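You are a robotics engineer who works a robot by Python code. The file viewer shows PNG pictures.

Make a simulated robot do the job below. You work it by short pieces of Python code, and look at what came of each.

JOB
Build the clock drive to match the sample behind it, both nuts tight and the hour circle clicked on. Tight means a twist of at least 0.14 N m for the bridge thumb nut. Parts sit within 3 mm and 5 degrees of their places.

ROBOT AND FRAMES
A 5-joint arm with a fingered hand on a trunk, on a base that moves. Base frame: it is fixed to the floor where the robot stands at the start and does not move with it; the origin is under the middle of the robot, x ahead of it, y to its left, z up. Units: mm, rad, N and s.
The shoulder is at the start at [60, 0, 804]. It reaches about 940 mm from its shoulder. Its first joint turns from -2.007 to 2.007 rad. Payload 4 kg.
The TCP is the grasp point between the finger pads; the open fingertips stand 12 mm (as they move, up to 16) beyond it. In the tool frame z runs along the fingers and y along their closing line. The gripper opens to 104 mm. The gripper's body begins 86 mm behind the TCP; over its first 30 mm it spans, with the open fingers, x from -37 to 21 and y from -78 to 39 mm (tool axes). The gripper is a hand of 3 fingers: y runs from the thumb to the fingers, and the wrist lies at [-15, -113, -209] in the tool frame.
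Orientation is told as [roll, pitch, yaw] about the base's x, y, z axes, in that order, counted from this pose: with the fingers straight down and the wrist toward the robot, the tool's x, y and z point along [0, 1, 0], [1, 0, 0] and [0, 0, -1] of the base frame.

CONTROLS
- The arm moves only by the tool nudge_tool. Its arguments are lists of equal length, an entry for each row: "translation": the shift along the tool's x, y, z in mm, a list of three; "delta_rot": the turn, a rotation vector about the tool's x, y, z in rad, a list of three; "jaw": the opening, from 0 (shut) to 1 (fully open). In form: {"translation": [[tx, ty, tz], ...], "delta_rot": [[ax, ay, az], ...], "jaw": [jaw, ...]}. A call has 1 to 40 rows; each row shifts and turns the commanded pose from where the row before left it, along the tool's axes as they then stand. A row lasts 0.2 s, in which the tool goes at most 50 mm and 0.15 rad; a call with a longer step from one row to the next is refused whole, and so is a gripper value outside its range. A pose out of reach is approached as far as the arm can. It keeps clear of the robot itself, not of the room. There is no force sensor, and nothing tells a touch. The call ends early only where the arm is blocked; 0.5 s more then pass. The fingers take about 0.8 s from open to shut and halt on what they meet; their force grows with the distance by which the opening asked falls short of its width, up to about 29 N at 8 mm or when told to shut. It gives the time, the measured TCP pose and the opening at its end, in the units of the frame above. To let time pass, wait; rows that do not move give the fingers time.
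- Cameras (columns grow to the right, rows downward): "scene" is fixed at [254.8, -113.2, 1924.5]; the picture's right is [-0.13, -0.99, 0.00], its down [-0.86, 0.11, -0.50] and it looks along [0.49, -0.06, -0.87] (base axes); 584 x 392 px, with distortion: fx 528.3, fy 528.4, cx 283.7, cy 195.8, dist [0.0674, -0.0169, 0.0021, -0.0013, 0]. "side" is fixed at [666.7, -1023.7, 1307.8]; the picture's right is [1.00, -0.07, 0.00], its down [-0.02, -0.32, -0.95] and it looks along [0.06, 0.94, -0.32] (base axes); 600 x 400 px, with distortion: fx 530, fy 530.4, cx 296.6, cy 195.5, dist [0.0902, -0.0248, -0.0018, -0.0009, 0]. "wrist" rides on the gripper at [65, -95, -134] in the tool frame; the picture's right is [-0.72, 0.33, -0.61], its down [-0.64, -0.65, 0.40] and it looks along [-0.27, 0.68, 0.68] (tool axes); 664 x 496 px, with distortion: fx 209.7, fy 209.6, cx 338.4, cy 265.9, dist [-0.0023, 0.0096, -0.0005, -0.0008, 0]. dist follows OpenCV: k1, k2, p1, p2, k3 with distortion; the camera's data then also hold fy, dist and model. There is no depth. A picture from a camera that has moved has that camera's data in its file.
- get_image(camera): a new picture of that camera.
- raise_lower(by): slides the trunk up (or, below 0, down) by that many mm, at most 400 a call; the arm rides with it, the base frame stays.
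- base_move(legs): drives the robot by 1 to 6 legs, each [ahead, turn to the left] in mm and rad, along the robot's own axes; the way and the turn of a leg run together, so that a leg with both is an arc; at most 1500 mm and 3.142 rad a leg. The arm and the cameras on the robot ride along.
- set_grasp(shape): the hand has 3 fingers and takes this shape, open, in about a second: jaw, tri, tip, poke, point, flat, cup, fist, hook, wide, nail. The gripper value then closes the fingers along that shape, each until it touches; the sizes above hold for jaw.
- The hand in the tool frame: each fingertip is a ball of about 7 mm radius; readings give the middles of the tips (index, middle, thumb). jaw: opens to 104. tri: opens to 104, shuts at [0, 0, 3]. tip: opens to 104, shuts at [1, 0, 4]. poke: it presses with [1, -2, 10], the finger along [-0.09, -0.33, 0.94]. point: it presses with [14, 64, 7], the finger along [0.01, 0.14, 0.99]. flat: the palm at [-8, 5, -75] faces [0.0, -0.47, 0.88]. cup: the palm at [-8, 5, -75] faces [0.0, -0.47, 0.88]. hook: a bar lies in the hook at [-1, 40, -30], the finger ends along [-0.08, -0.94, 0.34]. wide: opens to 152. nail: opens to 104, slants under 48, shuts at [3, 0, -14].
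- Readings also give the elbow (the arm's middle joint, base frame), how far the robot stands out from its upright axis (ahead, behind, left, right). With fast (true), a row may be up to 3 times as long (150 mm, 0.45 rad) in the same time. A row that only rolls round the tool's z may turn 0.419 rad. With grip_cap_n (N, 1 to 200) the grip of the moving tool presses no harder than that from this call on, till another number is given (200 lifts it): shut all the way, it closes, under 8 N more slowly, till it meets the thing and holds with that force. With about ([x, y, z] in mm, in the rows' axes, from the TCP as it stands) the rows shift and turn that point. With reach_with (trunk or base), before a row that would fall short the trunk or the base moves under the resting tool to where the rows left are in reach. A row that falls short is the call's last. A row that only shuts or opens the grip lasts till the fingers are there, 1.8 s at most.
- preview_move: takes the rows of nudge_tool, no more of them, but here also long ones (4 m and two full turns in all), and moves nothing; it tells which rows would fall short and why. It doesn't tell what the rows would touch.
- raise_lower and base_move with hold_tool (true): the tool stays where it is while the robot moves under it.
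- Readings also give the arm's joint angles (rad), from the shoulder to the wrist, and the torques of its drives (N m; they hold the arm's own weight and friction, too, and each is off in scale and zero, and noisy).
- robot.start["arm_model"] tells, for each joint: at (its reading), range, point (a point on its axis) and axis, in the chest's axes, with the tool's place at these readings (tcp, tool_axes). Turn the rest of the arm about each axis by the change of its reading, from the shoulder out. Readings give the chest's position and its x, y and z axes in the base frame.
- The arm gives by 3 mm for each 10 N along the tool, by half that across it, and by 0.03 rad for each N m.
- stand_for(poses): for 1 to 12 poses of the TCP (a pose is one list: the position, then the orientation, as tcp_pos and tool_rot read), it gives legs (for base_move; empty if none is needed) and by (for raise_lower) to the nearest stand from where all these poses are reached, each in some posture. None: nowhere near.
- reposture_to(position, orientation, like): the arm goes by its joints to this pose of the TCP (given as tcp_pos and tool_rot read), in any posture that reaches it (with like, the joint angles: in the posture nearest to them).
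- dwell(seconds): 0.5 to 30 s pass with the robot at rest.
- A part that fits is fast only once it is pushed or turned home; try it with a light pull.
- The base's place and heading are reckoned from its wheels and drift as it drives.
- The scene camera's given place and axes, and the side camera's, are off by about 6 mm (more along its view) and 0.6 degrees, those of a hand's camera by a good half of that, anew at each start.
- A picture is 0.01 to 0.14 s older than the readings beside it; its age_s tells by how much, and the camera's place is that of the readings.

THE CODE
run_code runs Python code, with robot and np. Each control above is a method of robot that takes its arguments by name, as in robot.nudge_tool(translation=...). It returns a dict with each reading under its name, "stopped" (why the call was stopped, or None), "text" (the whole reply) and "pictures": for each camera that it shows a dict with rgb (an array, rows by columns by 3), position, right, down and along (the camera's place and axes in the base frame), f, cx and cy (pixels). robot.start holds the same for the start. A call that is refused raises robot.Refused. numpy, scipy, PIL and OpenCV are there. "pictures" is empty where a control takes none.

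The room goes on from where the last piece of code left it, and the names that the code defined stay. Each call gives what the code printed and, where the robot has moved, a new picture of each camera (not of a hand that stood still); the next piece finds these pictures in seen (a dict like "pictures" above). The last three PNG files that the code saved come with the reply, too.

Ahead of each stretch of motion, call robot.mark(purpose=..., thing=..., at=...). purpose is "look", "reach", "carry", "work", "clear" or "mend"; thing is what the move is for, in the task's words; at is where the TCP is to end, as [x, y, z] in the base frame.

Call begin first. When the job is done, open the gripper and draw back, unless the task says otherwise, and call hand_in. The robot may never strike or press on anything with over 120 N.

Request:
begin()

```text
The code runs in /workdir/runs/start0.
time_s: 0.0
tcp_pos: [176.4, -248.4, 1202.7]
tool_rot: [0.004, 0.002, -1.197]
gripper_width: 103.7
shape: jaw
fingertips: [[5.7, 58.1, 2.6], [-11.0, 58.9, 3.7], [0.0, -59.4, 2.6]]
joint angles: [1.192, -0.311, 0.0, 1.112, 0.0, 1.693, 0.007]
joint torques: [-0.13, -1.76, 0.24, -5.5, -0.03, -0.76, 0.02]
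elbow: [33.8, 62.9, 1138.8]
trunk travel left (down, up): [-317.0, 673.0]
robot x, y, heading: [1.1, 2.4, -0.002]
stands out: [286.0, 286.0, 326.0, 327.0]
chest position: [0.2, 0.4, 804.6]
chest axes: [[1.0, 0.0, 0.0], [0.0, 1.0, -0.0001], [0.0, 0.0001, 1.0]]
at 0 s; pictures: scene, wrist, side
```

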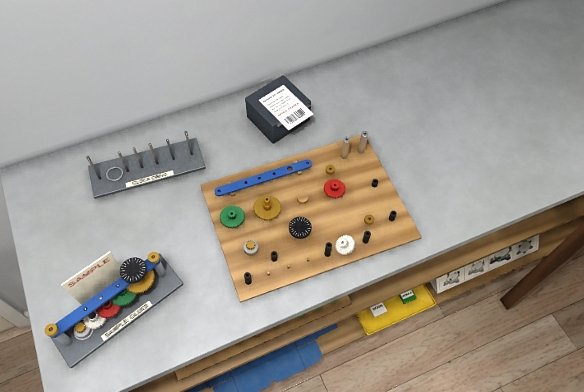

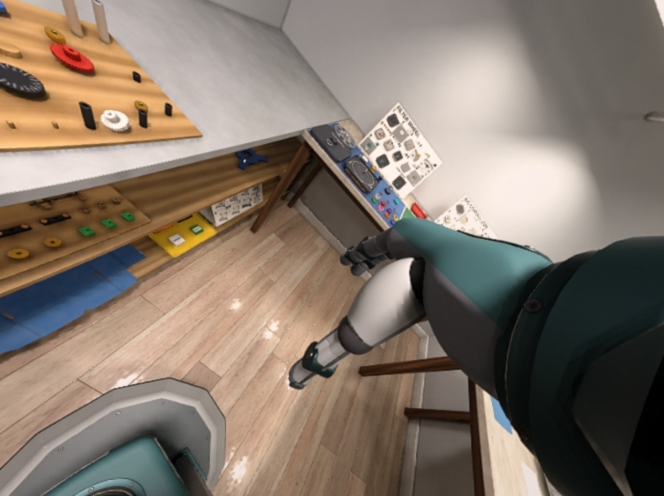

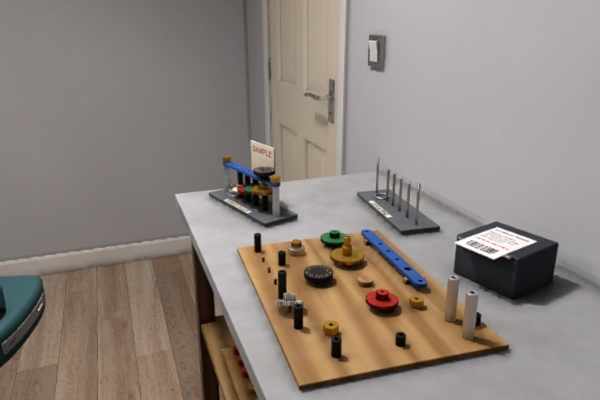

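```python
import json, cv2
from PIL import Image
s=robot.start
for k,v in s.items():
    if k!='pictures': print(k, v)
for k,p in s['pictures'].items():
    print(k,{a:b for a,b in p.items() if a!='rgb'})
def crop(img,x0,y0,x1,y1,sc,name):
    a=img[y0:y1,x0:x1]
    a=cv2.resize(a,None,fx=sc,fy=sc,interpolation=cv2.INTER_CUBIC)
    Image.fromarray(a).save(name)
P0=s['pictures']
crop(P0['scene']['rgb'],30,230,200,380,6,'a.png')
crop(P0['scene']['rgb'],190,120,430,310,5,'b.png')
crop(P0['side']['rgb'],195,130,315,235,9,'c.png')
```

```text
stopped None
text time_s: 0.0
tcp_pos: [176.4, -248.4, 1202.7]
tool_rot: [0.004, 0.002, -1.197]
gripper_width: 103.7
shape: jaw
fingertips: [[5.7, 58.1, 2.6], [-11.0, 58.9, 3.7], [0.0, -59.4, 2.6]]
joint angles: [1.192, -0.311, 0.0, 1.112, 0.0, 1.693, 0.007]
joint torques: [-0.13, -1.76, 0.24, -5.5, -0.03, -0.76, 0.02]
elbow: [33.8, 62.9, 1138.8]
trunk travel left (down, up): [-317.0, 673.0]
robot x, y, heading: [1.1, 2.4, -0.002]
stands out: [286.0, 286.0, 326.0, 327.0]
chest position: [0.2, 0.4, 804.6]
chest axes: [[1.0, 0.0, 0.0], [0.0, 1.0, -0.0001], [0.0, 0.0001, 1.0]]
time_s 0.0
tcp_pos [176.4, -248.4, 1202.7]
tool_rot [0.004, 0.002, -1.197]
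gripper_width 103.7
shape jaw
fingertips [[5.7, 58.1, 2.6], [-11.0, 58.9, 3.7], [0.0, -59.4, 2.6]]
joint angles [1.192, -0.311, 0.0, 1.112, 0.0, 1.693, 0.007]
joint torques [-0.13, -1.76, 0.24, -5.5, -0.03, -0.76, 0.02]
elbow [33.8, 62.9, 1138.8]
trunk travel left (down, up) [-317.0, 673.0]
robot x, y, heading [1.1, 2.4, -0.002]
stands out [286.0, 286.0, 326.0, 327.0]
chest position [0.2, 0.4, 804.6]
chest axes [[1.0, 0.0, 0.0], [0.0, 1.0, -0.0001], [0.0, 0.0001, 1.0]]
arm_model {'at': [1.19136, -0.30997, 0.0, 1.1123, 0.0, 1.69349, 0.00716], 'range': [[-1.95477, 1.95477], [-0.31416, 2.70526], [0.0, 0.0], [0.03491, 2.56563], [0.0, 0.0], [-2.00713, 2.00713], [-3.00197, 3.00197]], 'point': [[60.0, 0.0, -99.9], [60.0, -0.1, 0.1], [48.5, 28.8, 97.0], [34.9, 63.0, 334.7], [55.5, 11.3, 440.4], [119.7, -149.7, 608.0], [135.3, -188.9, 552.1]], 'axis': [[0.0, 0.0001, -1.0], [0.9289, 0.3703, 0.0], [0.0, 0.0, 0.0], [0.9289, 0.3703, 0.0], [0.0, 0.0, 0.0], [0.9289, 0.3703, 0.0], [0.2228, -0.559, -0.7987]], 'slides': [False, False, False, False, False, False, False], 'tcp': [176.0, -249.5, 398.8], 'tool_axes': [[0.931, 0.365, 0.0043], [0.365, -0.931, -0.0001], [0.004, 0.0016, -1.0]]}
scene {'position': array([ 254.8, -113.2, 1924.5]), 'right': array([-0.1261, -0.992 ,  0.    ]), 'down': array([-0.8614,  0.1095, -0.496 ]), 'along': array([ 0.492 , -0.0625, -0.8683]), 'f': 528.3, 'cx': 283.7, 'cy': 195.8, 'fy': 528.4, 'dist': array([ 0.0674, -0.0169,  0.0021, -0.0013,  0.    ]), 'model': 'radial', 'age_s': 0.047}
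wrist {'position': array([ 201.4, -137.8, 1337.5]), 'right': array([-0.5533, -0.567 ,  0.6102]), 'down': array([-0.833 ,  0.3746, -0.4072]), 'along': array([ 0.0023, -0.7336, -0.6797]), 'f': 209.7, 'cx': 338.4, 'cy': 265.9, 'fy': 209.6, 'dist': array([-0.0023,  0.0096, -0.0005, -0.0008,  0.    ]), 'model': 'radial', 'age_s': 0.031}
side {'position': array([  666.7, -1023.7,  1307.8]), 'right': array([ 0.9977, -0.0684,  0.    ]), 'down': array([-0.0222, -0.324 , -0.9458]), 'along': array([ 0.0647,  0.9436, -0.3247]), 'f': 530.0, 'cx': 296.6, 'cy': 195.5, 'fy': 530.4, 'dist': array([ 0.0902, -0.0248, -0.0018, -0.0009,  0.    ]), 'model': 'radial', 'age_s': 0.094}
at 0 s; pictures: a.png, b.png, c.png
```

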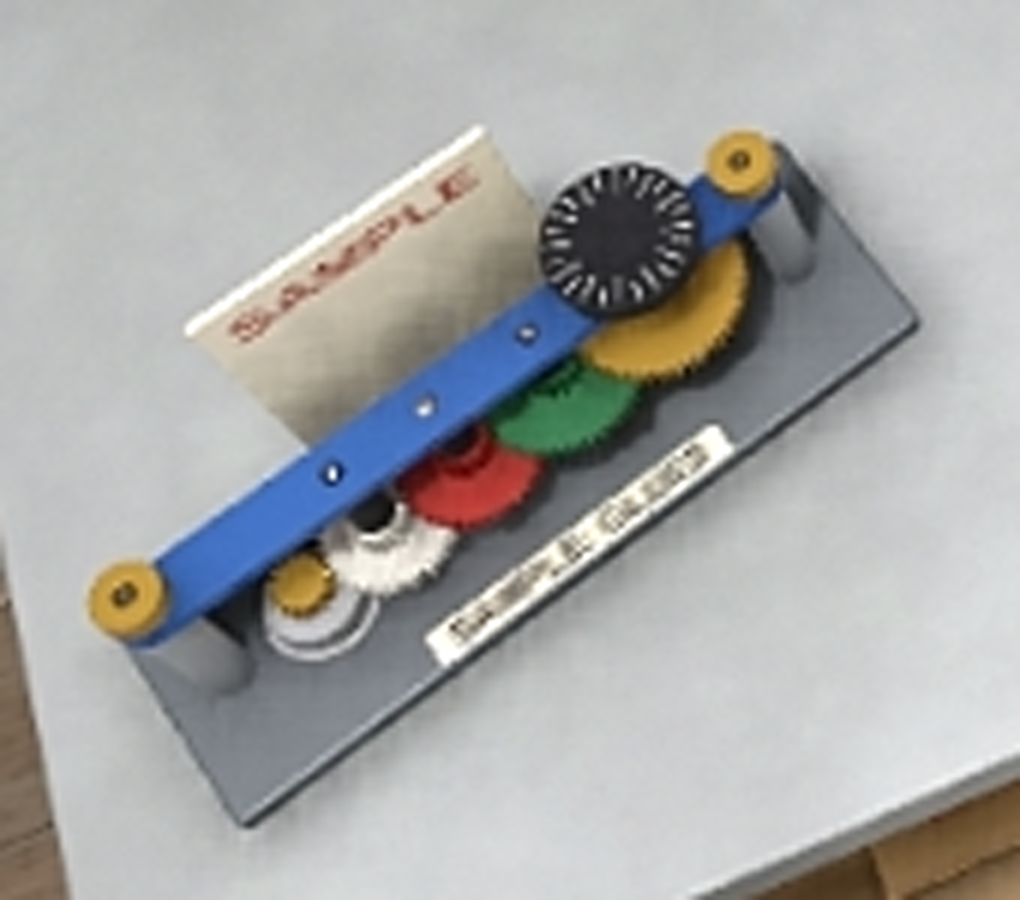

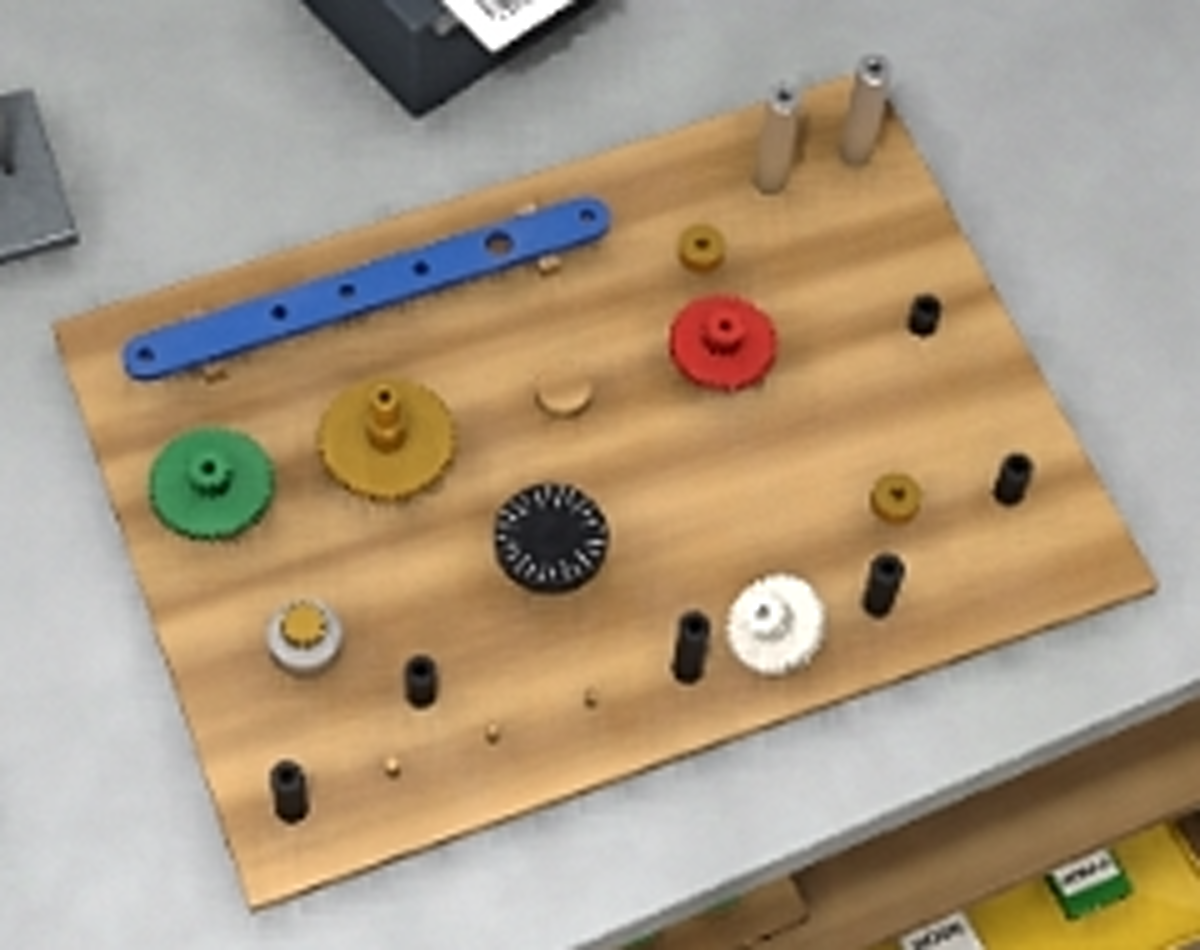

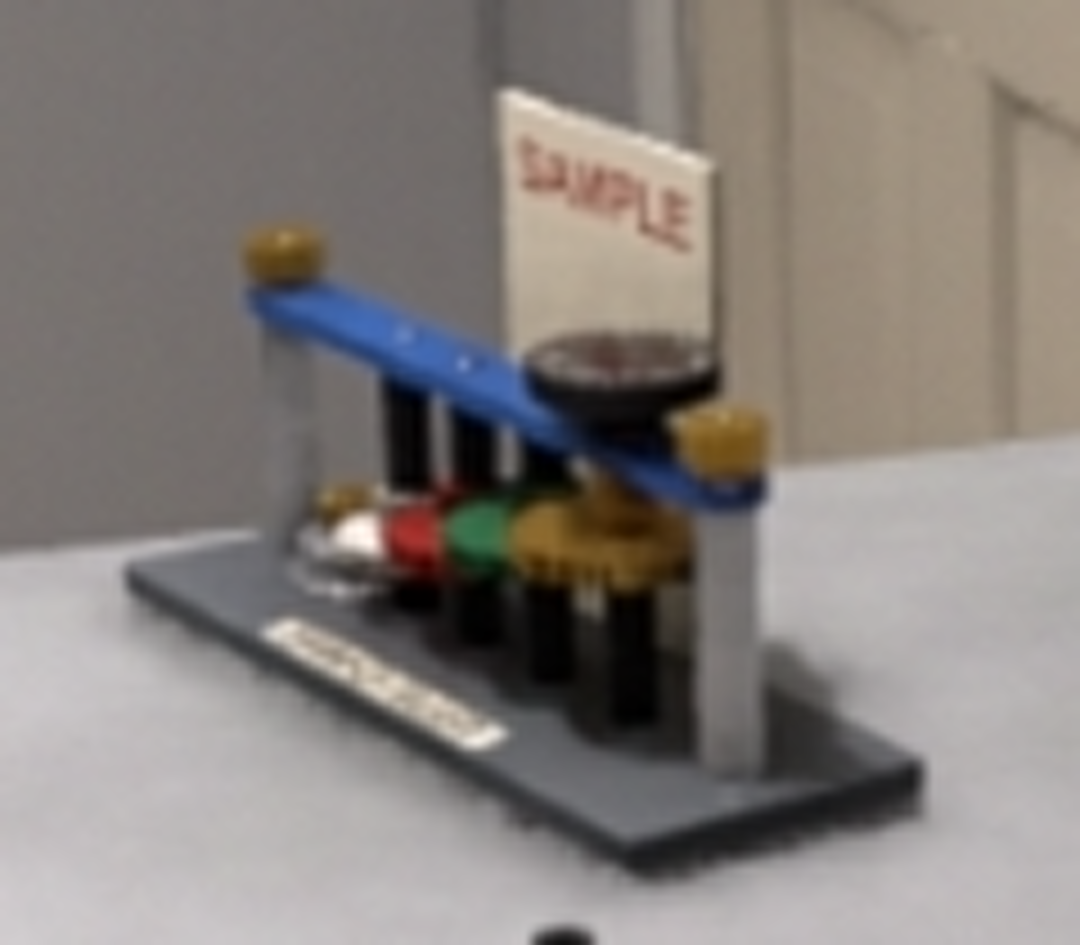

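```python
crop(P0['side']['rgb'],230,215,520,400,4,'a.png')
crop(P0['side']['rgb'],345,145,455,245,9,'b.png')
crop(P0['scene']['rgb'],75,120,215,210,8,'c.png')
```

```text
at 0 s; pictures: a.png, b.png, c.png
```

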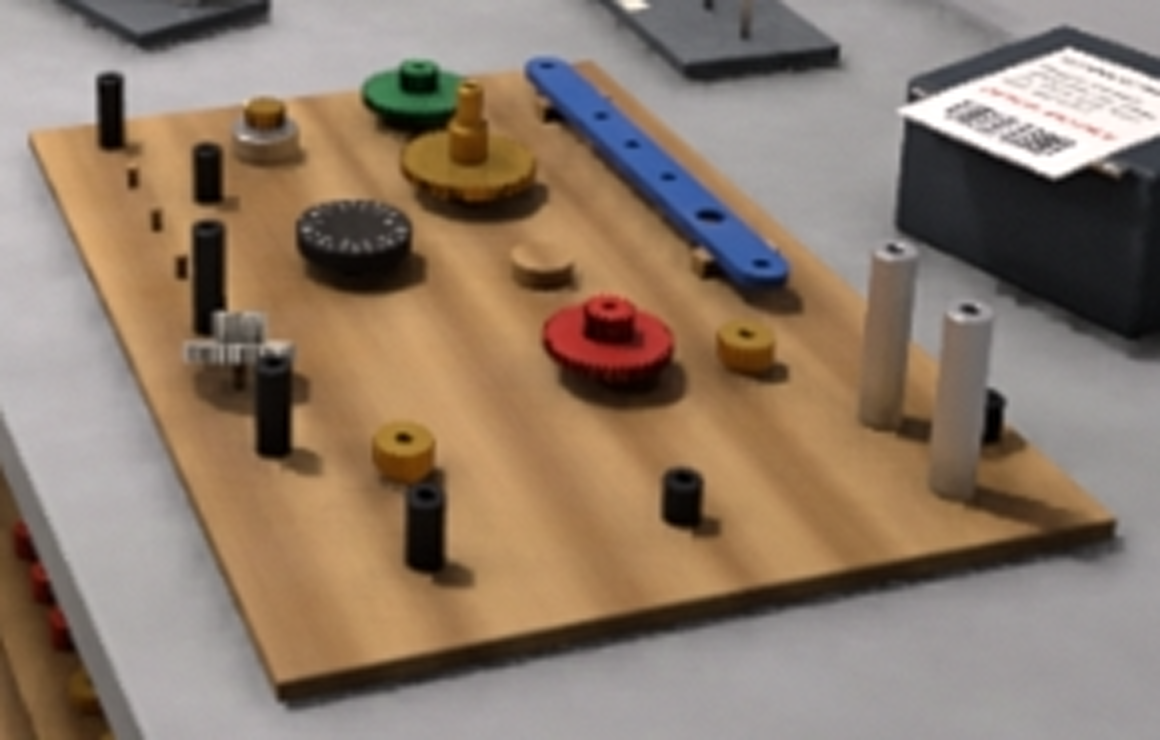

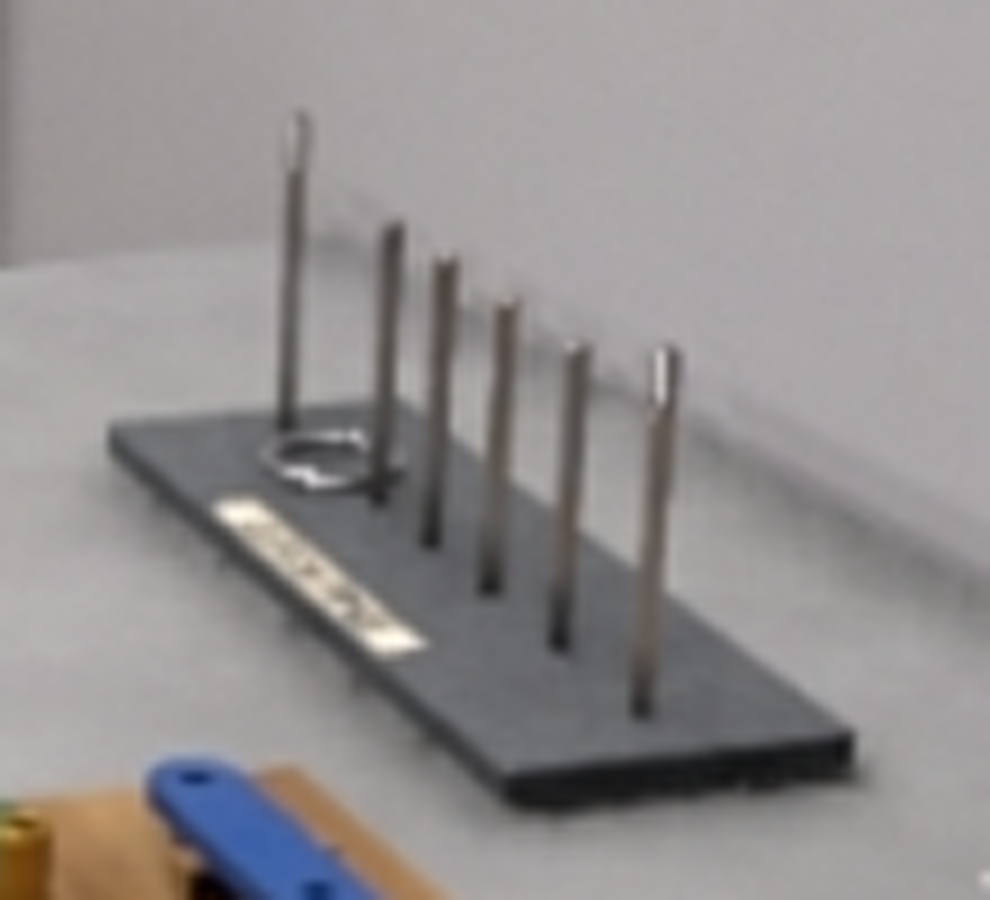

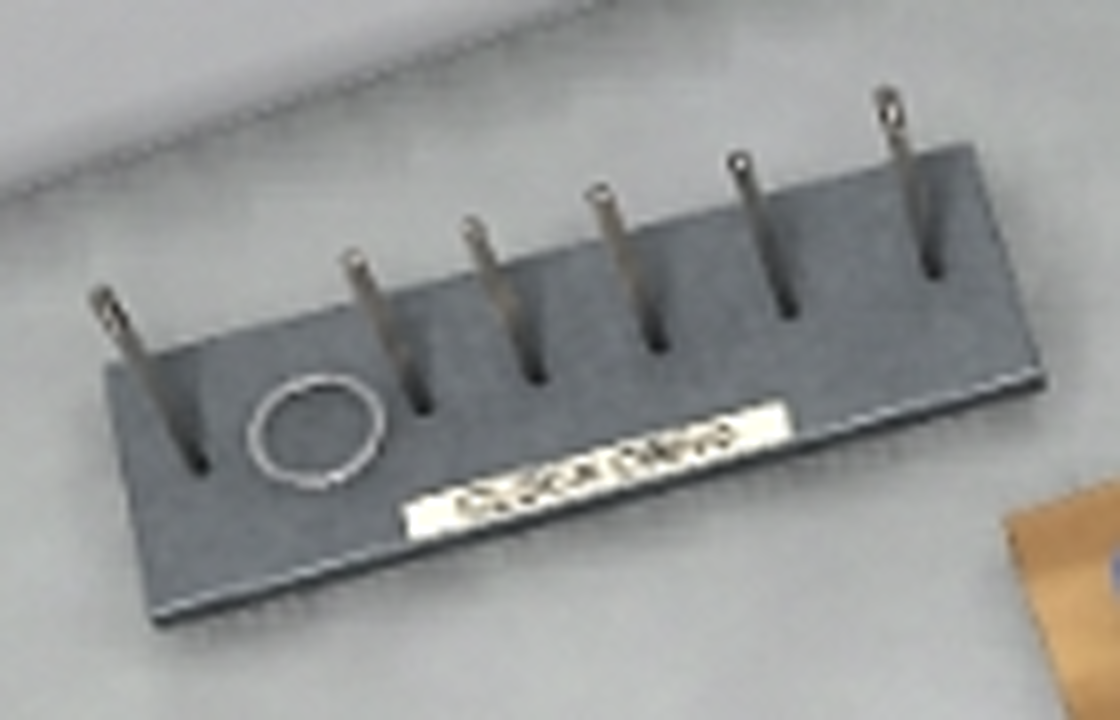

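```python
import time
r=robot.get_image(camera='scene')
print(r.keys()); print(r['text'])
def grab(cam,n=8):
    acc=None
    for i in range(n):
        p=robot.get_image(camera=cam)['pictures'][cam]
        a=p['rgb'].astype(np.float32)
        acc=a if acc is None else acc+a
    q=dict(p); q['avg']=acc/n; q['rgb']=np.clip(acc/n+0.5,0,255).astype(np.uint8)
    return q
t=time.time()
S0=grab('scene',12); D0=grab('side',12); W0=grab('wrist',6)
print(time.time()-t)
print(np.std(S0['avg']-P0['scene']['rgb']),np.std(D0['avg']-P0['side']['rgb']))
def crop(img,x0,y0,x1,y1,sc,name,gamma=1.0,grid=0):
    a=img[y0:y1,x0:x1].astype(np.float32)
    a=cv2.resize(a,None,fx=sc,fy=sc,interpolation=cv2.INTER_LANCZOS4)
    a=np.clip(a,0,255)/255
    a=(a**gamma*255).astype(np.uint8).copy()
    if grid:
        for x in range((x0//grid+1)*grid,x1,grid):
            X=int((x-x0+0.5)*sc); cv2.line(a,(X,0),(X,8),(255,255,0),1); cv2.putText(a,str(x),(X-12,20),0,0.4,(255,255,0),1)
        for y in range((y0//grid+1)*grid,y1,grid):
            Y=int((y-y0+0.5)*sc); cv2.line(a,(0,Y),(8,Y),(255,255,0),1); cv2.putText(a,str(y),(10,Y+4),0,0.4,(255,255,0),1)
    if name: Image.fromarray(a).save(name)
    return a
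crop(D0['avg'],205,145,305,230,11,'a.png',0.6)
crop(D0['avg'],245,225,395,370,7,'b.png',0.7)
crop(W0['avg'],0,0,210,150,6,'c.png',0.8)
```

```text
dict_keys(['stopped', 'text', 'taken', 'pictures'])
taken
12.001929759979248
0.86670005 0.80316323
at 0 s; pictures: a.png, b.png, c.png
```

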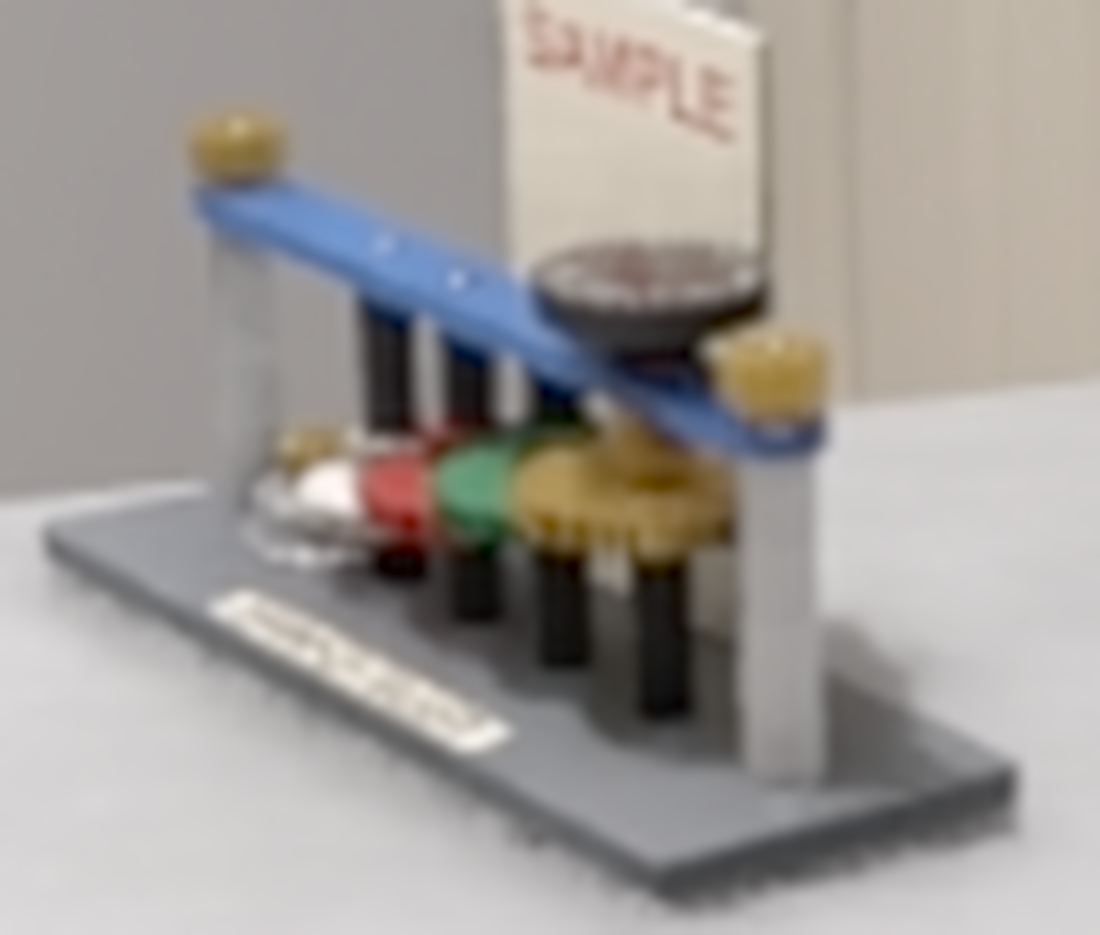

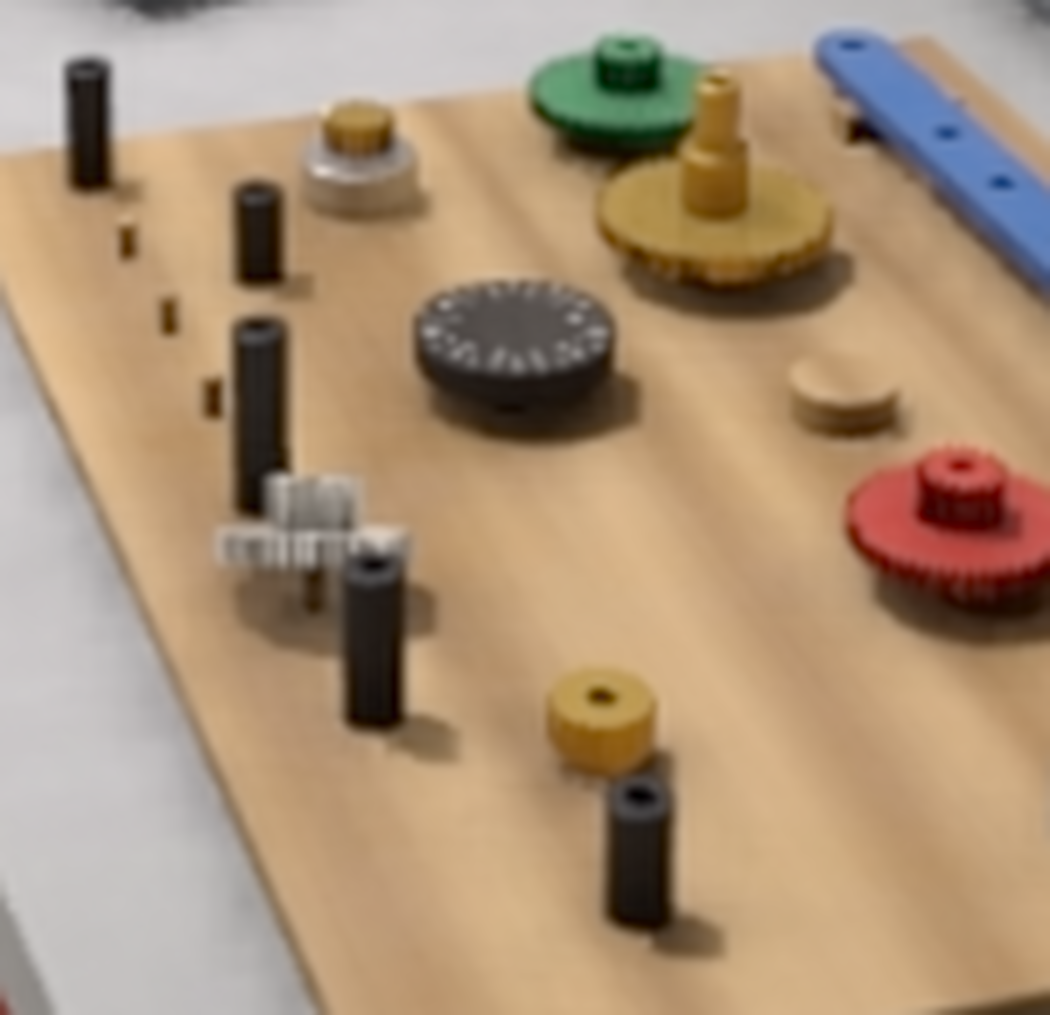

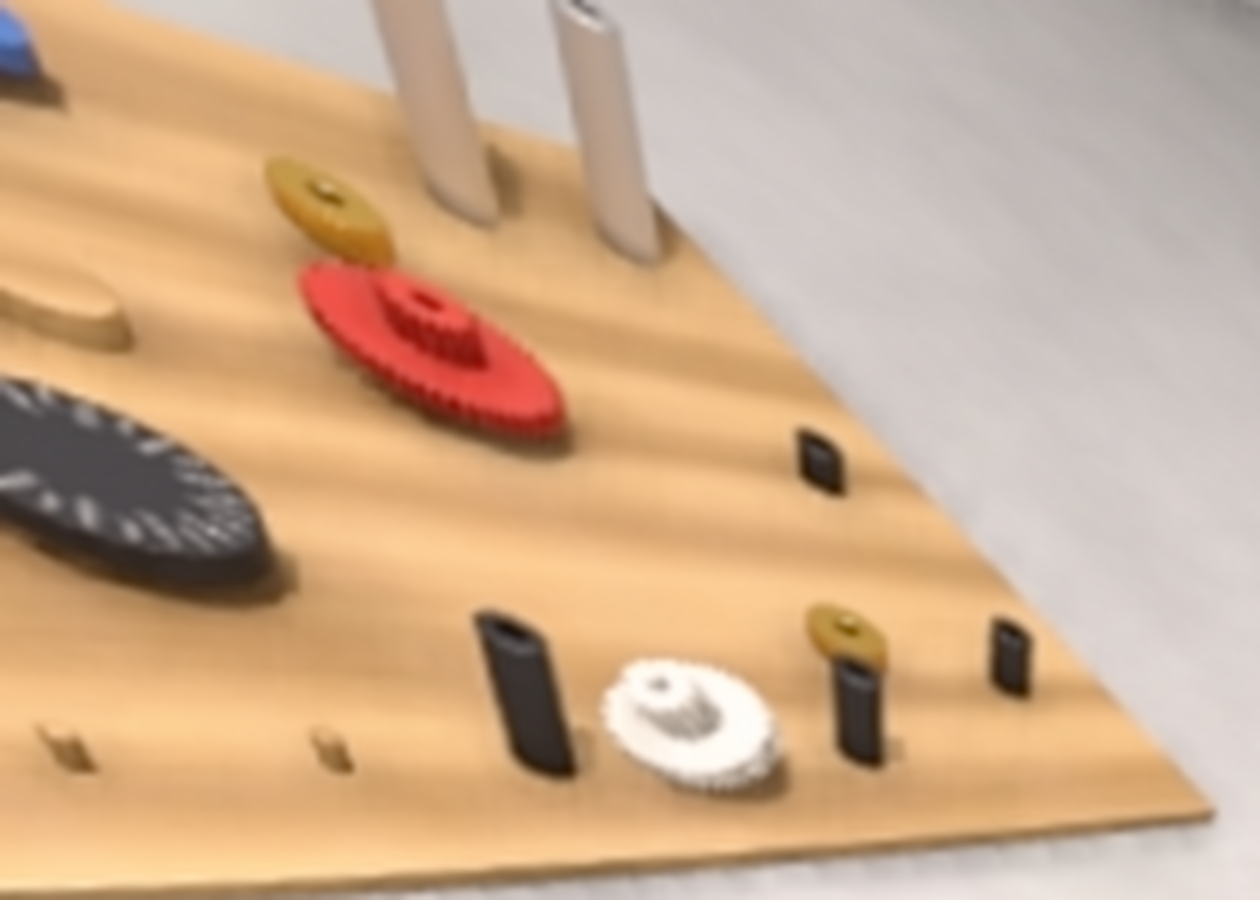

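```python
from scipy.spatial.transform import Rotation as Rot
from scipy.optimize import least_squares
np.set_printoptions(precision=2,suppress=True,linewidth=160)
class Cam:
    def __init__(s,p=None,C=None,R=None,K=None,dist=None):
        if p is not None:
            s.C=np.array(p['position'],float); R=np.array([p['right'],p['down'],p['along']],float)
            u,_,vt=np.linalg.svd(R); s.R=u@vt
            s.K=np.array([[p['f'],0,p['cx']],[0,p['fy'],p['cy']],[0,0,1.]]); s.dist=np.array(p['dist'],float)
        else: s.C,s.R,s.K,s.dist=np.array(C,float),R,K,dist
    def proj(s,X):
        X=np.asarray(X,float); one=X.ndim==1; X=X.reshape(-1,3)
        c=(X-s.C)@s.R.T; x=c[:,0]/c[:,2]; y=c[:,1]/c[:,2]; r2=x*x+y*y
        k1,k2,p1,p2,k3=s.dist; f=1+k1*r2+k2*r2*r2+k3*r2**3
        xd=x*f+2*p1*x*y+p2*(r2+2*x*x); yd=y*f+p1*(r2+2*y*y)+2*p2*x*y
        uv=np.stack([s.K[0,0]*xd+s.K[0,2],s.K[1,1]*yd+s.K[1,2]],1)
        return uv[0] if one else uv
    def rays(s,uv):
        uv=np.asarray(uv,float).reshape(-1,1,2)
        n=cv2.undistortPointsIter(uv,s.K,s.dist,None,None,(3,40,1e-9)).reshape(-1,2)
        d=np.c_[n,np.ones(len(n))]@s.R
        return d/np.linalg.norm(d,axis=1)[:,None]
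    def ray(s,uv): return s.rays(uv)[0]
    def atz(s,uv,z):
        d=s.ray(uv); return s.C+d*(z-s.C[2])/d[2]
    def adj(s,p):
        return Cam(C=s.C+p[:3],R=s.R@Rot.from_rotvec(p[3:6]).as_matrix().T,K=s.K,dist=s.dist)
def tri(obs):
    A=np.zeros((3,3)); b=np.zeros(3)
    for c,uv in obs:
        d=c.ray(uv); M=np.eye(3)-np.outer(d,d); A+=M; b+=M@c.C
    X=np.linalg.solve(A,b)
    return X,[c.proj(X)-np.array(uv) for c,uv in obs]
cS,cD,cW0=Cam(S0),Cam(D0),Cam(W0)
def px(x0,y0,sc): return lambda X,Y:(x0+(X+0.5)/sc-0.5,y0+(Y+0.5)/sc-0.5)
sb=px(190,120,5); db=px(230,215,4); sp=px(75,120,8); dp=px(345,145,9); ss=px(30,230,6); ds=px(195,130,9)
pts={
'bFL':(sb(252,908),db(28,134)),'bFR':(sb(1156,585),db(279,686)),'bBL':(sb(53,327),db(590,62)),
'spA_top':(sb(287,771),db(110,78)),'spB_top':(sb(421,666),db(207,149)),'spC_top':(sb(694,622),db(208,227)),
'spD_top':(sb(888,565),db(274,360)),'spE_top':(sb(1017,464),db(425,494)),'spF_top':(sb(927,305),db(682,477)),
'pil1':(sb(784,97),db(895,249)),'pil2':(sb(874,67),db(968,311)),
'nut1':(sb(702,244),db(746,334)),'nut2':(sb(897,494),db(404,438)),
'red':(sb(724,326),db(609,306)),'green':(sb(208,467),db(419,68)),'brass':(sb(384,397),db(470,87)),
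'motor':(sb(303,622),db(264,107)),'hour':(sb(551,533),db(354,229)),'white':(sb(763,612),db(239,314)),
'brL':(sb(145,354),db(546,65)),'br1':(sb(279,313),db(600,116)),'br2':(sb(347,291),db(632,144)),'br3':(sb(421,268),db(668,177)),'br4':(sb(499,242),db(710,215)),'brR':(sb(588,215),db(762,264)),
'ped':(sb(565,393),db(542,258)),
'p0t':(sp(101,294),dp(299,116)),'p1t':(sp(354,260),dp(393,226)),'p2t':(sp(472,226),dp(445,261)),'p3t':(sp(599,194),dp(508,302)),'p4t':(sp(739,161),dp(575,346)),'p5t':(sp(887,96),dp(667,350)),
'p0b':(sp(200,467),dp(286,428)),'p1b':(sp(423,407),dp(379,500)),'p2b':(sp(537,377),dp(431,543)),'p3b':(sp(657,345),dp(490,590)),'p4b':(sp(789,311),dp(560,646)),'p5b':(sp(934,272),dp(642,712)),
'plFL':(sp(152,612),dp(108,428)),'plFR':(sp(1043,372),dp(505,780)),'plBR':(sp(972,145),dp(853,732)),
'ring':(sp(317,430),dp(332,460)),
'snL':(ss(125,595),ds(286,240)),'snR':(ss(739,160),ds(724,422)),'shour':(ss(620,235),ds(622,358)),'sFL':(ss(243,820),ds(125,568)),'sFR':(ss(918,315),ds(628,852)),
'sh1':(ss(331,471),ds(405,335)),'sh2':(ss(427,406),ds(466,363)),
}
T={}
for k,(a,b) in pts.items():
    X,e=tri([(cS,a),(cD,b)]); T[k]=X; print(k,X,e[0],e[1])
```

```text
bFL [614.84 -68.81 873.24] [0.04 0.13] [ 0.13 -0.06]
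bFR [ 709.95 -474.61  870.11] [0.37 0.99] [ 1.67 -0.84]
bBL [905.68  -0.75 873.39] [-0.12 -0.84] [-0.8   0.48]
spA_top [656.41 -89.38 910.78] [0.14 0.51] [ 0.51 -0.24]
spB_top [ 700.   -149.1   900.13] [0.13 0.48] [ 0.52 -0.26]
spC_top [ 696.33 -263.4   919.69] [0.21 0.72] [ 0.87 -0.43]
spD_top [ 716.37 -350.83  910.4 ] [0.2  0.66] [ 0.9  -0.45]
spE_top [ 762.23 -419.43  898.93] [0.23 0.83] [ 1.25 -0.66]
spF_top [ 853.64 -400.37  888.91] [0.1  0.54] [ 0.8  -0.45]
pil1 [ 941.34 -344.4   943.18] [-0.02 -0.25] [-0.34  0.21]
pil2 [ 951.85 -388.29  942.76] [0.01 0.16] [ 0.23 -0.14]
nut1 [ 902.47 -304.28  886.73] [-0.01 -0.1 ] [-0.13  0.07]
nut2 [ 761.37 -367.38  886.57] [0.11 0.4 ] [ 0.56 -0.29]
red [ 848.48 -304.07  900.87] [0.02 0.12] [ 0.15 -0.08]
green [806.39 -67.49 901.67] [-0.03 -0.19] [-0.19  0.1 ]
brass [ 818.23 -146.87  925.39] [-0.03 -0.2 ] [-0.21  0.12]
motor [ 728.16 -101.7   898.54] [0.01 0.05] [ 0.05 -0.02]
hour [ 759.8  -212.94  890.39] [0.08 0.32] [ 0.37 -0.2 ]
white [ 706.64 -296.38  898.8 ] [0.19 0.63] [ 0.8 -0.4]
brL [874.15 -43.19 890.9 ] [-0.06 -0.41] [-0.4   0.24]
br1 [ 888.31 -105.28  890.25] [-0.05 -0.32] [-0.34  0.2 ]
br2 [ 896.23 -137.35  890.19] [-0.05 -0.33] [-0.36  0.21]
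br3 [ 904.32 -172.58  890.11] [-0.04 -0.31] [-0.34  0.2 ]
br4 [ 913.47 -210.22  890.15] [-0.02 -0.15] [-0.18  0.1 ]
brR [ 923.48 -253.6   889.42] [-0.01 -0.12] [-0.15  0.09]
ped [ 835.84 -229.98  881.76] [-0.12 -0.69] [-0.82  0.46]
p0t [949.92 225.39 970.28] [-0.16 -1.4 ] [-1.04  0.7 ]
p1t [962.18 162.78 957.03] [-0.13 -1.27] [-1.    0.67]
p2t [968.73 130.97 957.19] [-0.1  -0.95] [-0.78  0.52]
p3t [976.05  96.59 956.5 ] [-0.1  -1.03] [-0.86  0.58]
p4t [982.3   57.9  957.06] [-0.09 -1.06] [-0.92  0.62]
p5t [990.88  14.57 969.33] [-0.09 -1.24] [-1.12  0.76]
p0b [951.02 226.36 880.13] [-0.17 -1.34] [-1.05  0.66]
p1b [962.98 163.61 880.75] [-0.14 -1.2 ] [-0.99  0.63]
p2b [969.41 131.2  880.25] [-0.13 -1.09] [-0.93  0.59]
p3b [976.31  96.61 880.  ] [-0.11 -1.02] [-0.9   0.57]
p4b [983.98  58.14 879.44] [-0.11 -1.02] [-0.94  0.59]
p5b [992.43  15.21 879.18] [-0.09 -0.89] [-0.85  0.54]
plFL [903.94 237.98 878.01] [-0.12 -0.86] [-0.66  0.41]
plFR [953.22 -14.73 876.14] [-0.04 -0.3 ] [-0.29  0.18]
plBR [1038.72    1.97  878.07] [-0.08 -0.97] [-0.95  0.61]
ring [957.15 193.   882.39] [-0.13 -1.  ] [-0.81  0.52]
snL [578.48 267.38 970.11] [-0.2  -0.91] [-0.61  0.28]
snR [694.72  87.47 970.12] [-0.09 -0.46] [-0.37  0.19]
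shour [670.64 123.17 976.53] [-0.08 -0.37] [-0.28  0.15]
sFL [530.85 260.11 878.39] [-0.1  -0.43] [-0.31  0.13]
sFR [670.26  45.93 875.7 ] [0.04 0.18] [ 0.16 -0.08]
sh1 [612.78 214.16 957.53] [-0.14 -0.66] [-0.47  0.22]
sh2 [629.71 186.14 957.6 ] [-0.13 -0.58] [-0.42  0.2 ]
at 0 s; pictures: none, as the robot has not moved
```

```python
crop(S0['avg'],0,0,584,392,2,'a.png',1.0,grid=50)
crop(W0['avg'],0,0,664,496,2,'b.png',0.9,grid=50)
crop(D0['avg'],0,0,600,400,2,'c.png',0.7,grid=50)
```

```text
at 0 s; pictures: a.png, b.png, c.png
```

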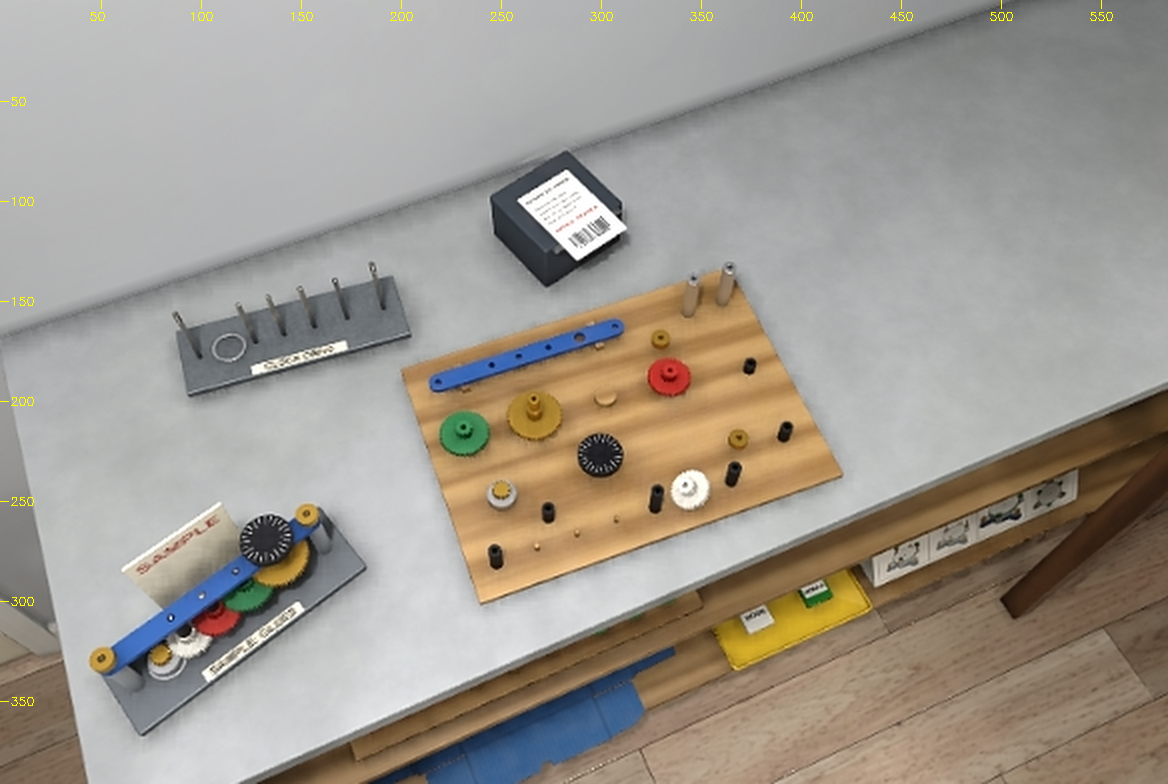

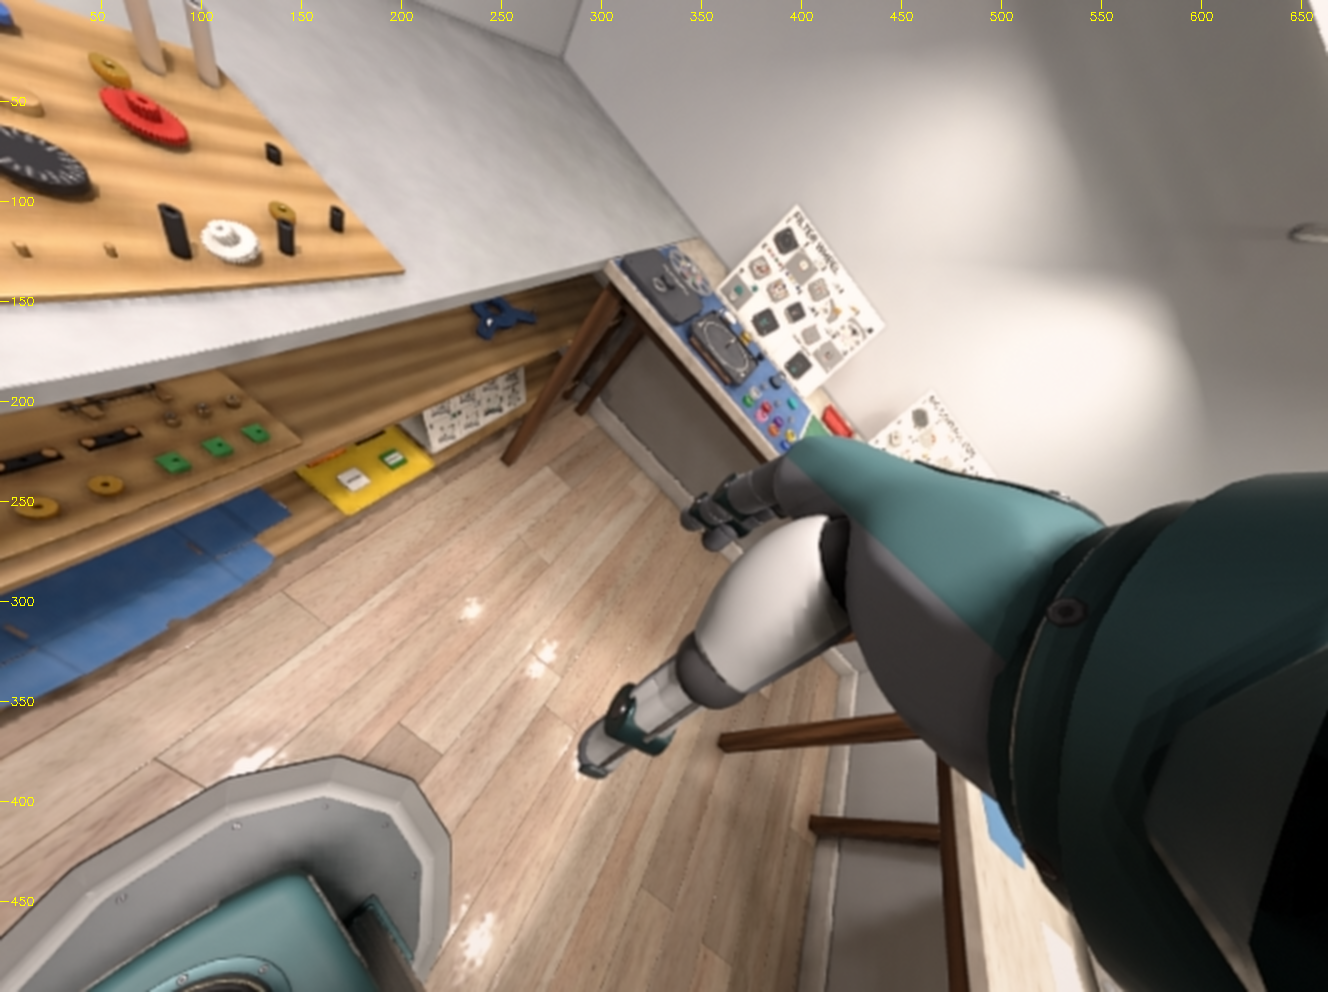

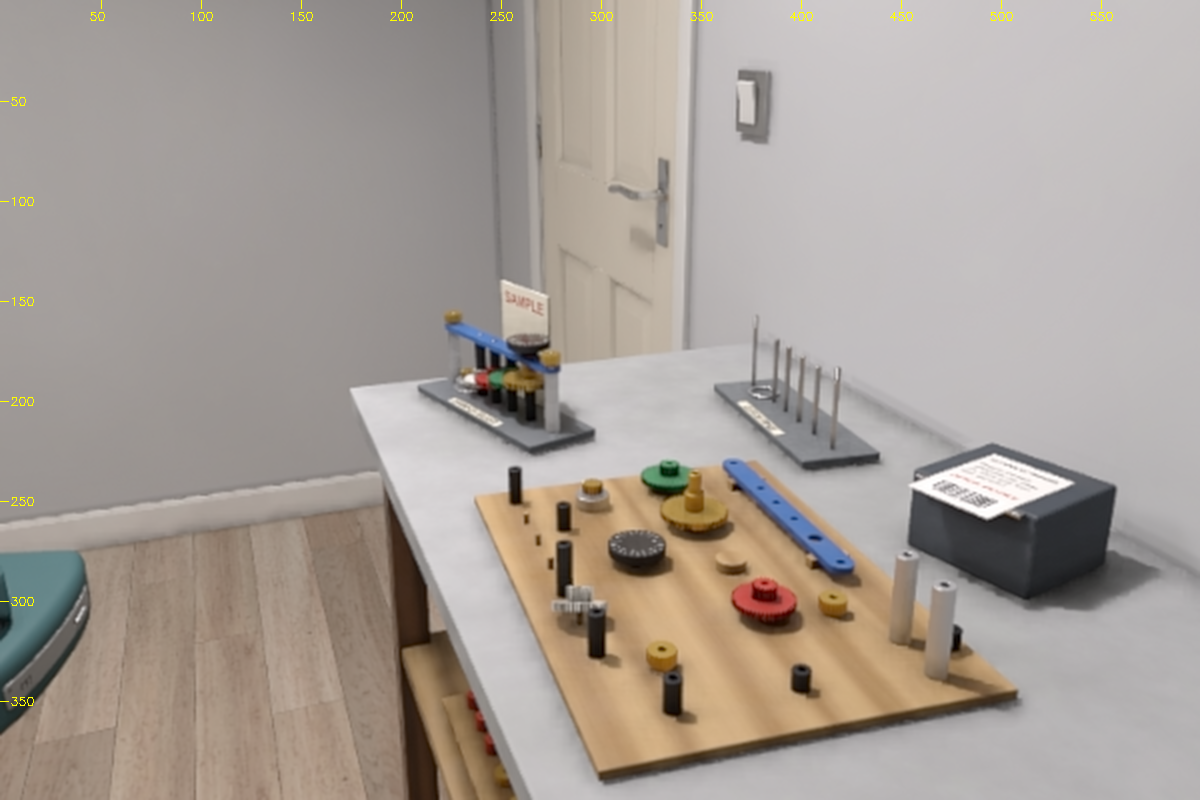

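```python
h=lambda X,Y:((X+.5)/2-.5,(Y+.5)/2-.5)
E=[cS.atz(h(*p),866) for p in [(240,783),(720,575),(1167,381)]]
E+= [cD.atz(h(*p),866) for p in [(351,389),(530,799)]]
for e in E: print('edge',e)
d=E[2]-E[0]; print('edge normal heading',np.degrees(np.arctan2(d[0],-d[1])))
print('wall',[cS.atz(h(*p),866) for p in [(0,337),(490,172),(1010,2)]])
print('leg foot',cS.atz(h(1015,617),0),cW0.atz(h(508,465),0))
for nm,a,b in [('yellow corner',(735,669),(347,514)),('yellow c2',(872,606),(433,463)),('blue',(646,708),(274,557)),('shelfboard',(703,607),(300,441)),('poster',(876,587),(434,452))]:
    print(nm,tri([(cS,h(*a)),(cW0,h(*b))]))
print('box',tri([(cS,h(549,284)),(cD,h(909,546))]),cS.atz(h(549,284),866),cD.atz(h(1028,596),866),cD.atz(h(909,546),866),cD.atz(h(1107,548),866))
print('spG',cD.atz(h(954,648),872))
print('card',tri([(cS,ss(190,328)),(cD,ds(503,92))]),tri([(cS,ss(482,130)),(cD,ds(712,162))]))
print('base outline',[cW0.atz(h(*p),200) for p in [(0,915),(75,855),(230,775),(340,757),(415,780),(450,840),(450,930)]])
```

```text
edge [474.34 169.26 866.  ]
edge [ 616.02 -319.61  866.  ]
edge [ 783.71 -869.75  866.  ]
edge [444.17 290.88 866.  ]
edge [ 664.84 -491.26  866.  ]
edge normal heading 16.581558846491152
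wall [array([1012.38,  458.14,  866.  ]), array([1195.84, -130.34,  866.  ]), array([1414.29, -899.84,  866.  ])]
leg foot [  767.3  -1011.79     0.  ] [  759.43 -1016.1      0.  ]
yellow corner (array([ 697.31, -455.11,  142.15]), [array([0.75, 0.22]), array([-0.67, -0.01])])
yellow c2 (array([ 777.14, -714.93,  133.92]), [array([0.81, 0.41]), array([-0.57, -0.14])])
blue (array([ 660.09, -298.68,  112.26]), [array([0.52, 0.04]), array([-0.54,  0.1 ])])
shelfboard (array([ 694.2 , -359.21,  510.68]), [array([1.01, 0.19]), array([-1.11, -0.04])])
poster (array([ 803.98, -727.66,  148.46]), [array([1.31, 0.66]), array([-0.91, -0.24])])
box (array([1007.44, -185.6 ,  866.87]), [array([0.02, 0.24]), array([ 0.29, -0.18])]) [1008.78 -185.7   866.  ] [1072.2  -275.66  866.  ] [1007.36 -184.59  866.  ] [1178.87 -197.46  866.  ]
spG [ 978.67 -356.47  872.  ]
card (array([ 640.35,  237.37, 1017.93]), [array([-0.14, -0.71]), array([-0.47,  0.24])]) (array([ 693.87,  155.37, 1017.85]), [array([-0.15, -0.81]), array([-0.58,  0.32])])
base outline [array([273.82, 115.78, 200.  ]), array([293.26,  59.97, 200.  ]), array([279.97, -83.68, 200.  ]), array([ 201.41, -204.71,  200.  ]), array([  75.39, -277.89,  200.  ]), array([ -67.29, -272.15,  200.  ]), array([-195.03, -201.64,  200.  ])]
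at 0 s; pictures: none, as the robot has not moved
```

```python
AM=robot.start['arm_model']
R0=np.array([[0,1,0],[1,0,0],[0,0,-1.]]).T
def rpy2R(r): return Rot.from_euler('xyz',r).as_matrix()@R0
def R2rpy(R): return Rot.from_matrix(R@R0.T).as_euler('xyz')
print(rpy2R(robot.start['tool_rot']).T, AM['tool_axes'])
def fk(q):
    Tm=np.eye(4)
    for i in range(7):
        a=np.array(AM['axis'][i]); 
        if np.linalg.norm(a)<0.5: continue
        a/=np.linalg.norm(a); p=np.array(AM['point'][i]); Ri=Rot.from_rotvec(a*(q[i]-AM['at'][i])).as_matrix()
        M=np.eye(4); M[:3,:3]=Ri; M[:3,3]=p-Ri@p; Tm=Tm@M
    return Tm[:3,:3]@np.array(AM['tcp'])+Tm[:3,3], Tm[:3,:3]@np.array(AM['tool_axes']).T
Rt=np.array(AM['tool_axes']).T
np.set_printoptions(precision=3)
print('wrist in tool',Rt.T@(np.array(AM['point'][5])-AM['tcp']),'roll axis',Rt.T@np.array(AM['axis'][6]),'pitch axis',Rt.T@np.array(AM['axis'][5]))
np.set_printoptions(precision=2)
nn=np.array([0.9584,0.2854]); tt=np.array([-0.2854,0.9584])
sh=280*nn-320*tt; print('shoulder',sh,'base',220*nn-320*tt)
T['spG_top']=np.array([978.7,-356.5,889])
for k in ['p0t','ring','p1t','p2t','p3t','p4t','p5t','spA_top','spB_top','spF_top','spG_top','pil2','motor','white','br2']:
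    d=T[k][:2]-sh; print(k,np.linalg.norm(d).round(),np.degrees(np.arctan2(d[1],d[0])).round(1))
# shelf front edges
for z in (95,110): print([ (cS.atz(h(*p),z)[:2]@nn).round() for p in [(650,712),(905,605),(740,675)]],[(cW0.atz(h(*p),z)[:2]@nn).round() for p in [(280,560),(440,468),(355,520)]])
for z in (490,505): print([ (cS.atz(h(*p),z)[:2]@nn).round() for p in [(400,770),(700,635),(1100,458)]],[(cW0.atz(h(*p),z)[:2]@nn).round() for p in [(0,585),(300,460),(500,372)]])
```

```text
[[ 0.93  0.37  0.  ]
 [ 0.37 -0.93 -0.  ]
 [ 0.    0.   -1.  ]] [[0.931, 0.365, 0.0043], [0.365, -0.931, -0.0001], [0.004, 0.0016, -1.0]]
wrist in tool [ -15.089 -113.484 -209.266] roll axis [-0.     0.602  0.799] pitch axis [ 1.    -0.006  0.004]
shoulder [ 359.68 -226.78] base [ 302.18 -243.9 ]
p0t 744.0 37.5
ring 730.0 35.1
p1t 717.0 32.9
p2t 706.0 30.4
p3t 696.0 27.7
p4t 685.0 24.6
p5t 676.0 20.9
spA_top 327.0 24.8
spB_top 349.0 12.9
spF_top 524.0 -19.4
spG_top 632.0 -11.8
pil2 614.0 -15.3
motor 389.0 18.7
white 354.0 -11.3
br2 544.0 9.5
[np.float64(543.0), np.float64(529.0), np.float64(536.0)] [np.float64(540.0), np.float64(528.0), np.float64(529.0)]
[np.float64(540.0), np.float64(526.0), np.float64(534.0)] [np.float64(535.0), np.float64(523.0), np.float64(524.0)]
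[np.float64(537.0), np.float64(536.0), np.float64(539.0)] [np.float64(546.0), np.float64(542.0), np.float64(532.0)]
[np.float64(534.0), np.float64(533.0), np.float64(535.0)] [np.float64(539.0), np.float64(535.0), np.float64(525.0)]
at 0 s; pictures: none, as the robot has not moved
```

```python
tgt=212*nn-320*tt
d=tgt-np.array([1.1,2.4]); a=np.arctan2(d[1],d[0]); L=np.linalg.norm(d)
legs=[[0,float(a+0.002)],[float(L),0],[0,float(np.radians(16.6)-a)]]
print(legs)
robot.mark(purpose='reach',thing='motor',at=[728,-102,895])
r=robot.base_move(legs=legs)
print(r['text'])
```

```text
[[0, -0.700880685995716], [384.55471813472786, 0], [0, 0.9926053418267746]]
time_s: 6.7
tcp_pos: [547.7, -444.3, 1202.3]
tool_rot: [0.004, 0.001, -0.903]
gripper_width: 103.7
shape: jaw
fingertips: [[5.7, 58.1, 2.6], [-11.0, 58.9, 3.7], [0.0, -59.4, 2.6]]
joint angles: [1.192, -0.311, 0.0, 1.114, 0.0, 1.693, 0.007]
joint torques: [-0.1, -1.34, 0.44, -5.75, -0.05, -0.75, 0.04]
elbow: [324.9, -185.1, 1141.1]
trunk travel left (down, up): [-317.0, 673.0]
robot x, y, heading: [305.5, -252.3, 0.29]
stands out: [286.0, 286.0, 326.0, 327.0]
chest position: [306.3, -255.5, 804.0]
chest axes: [[0.9575, 0.2886, 0.0], [-0.2886, 0.9575, 0.0], [0.0, 0.0, 1.0]]
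at 7 s; pictures: scene, wrist, side
```

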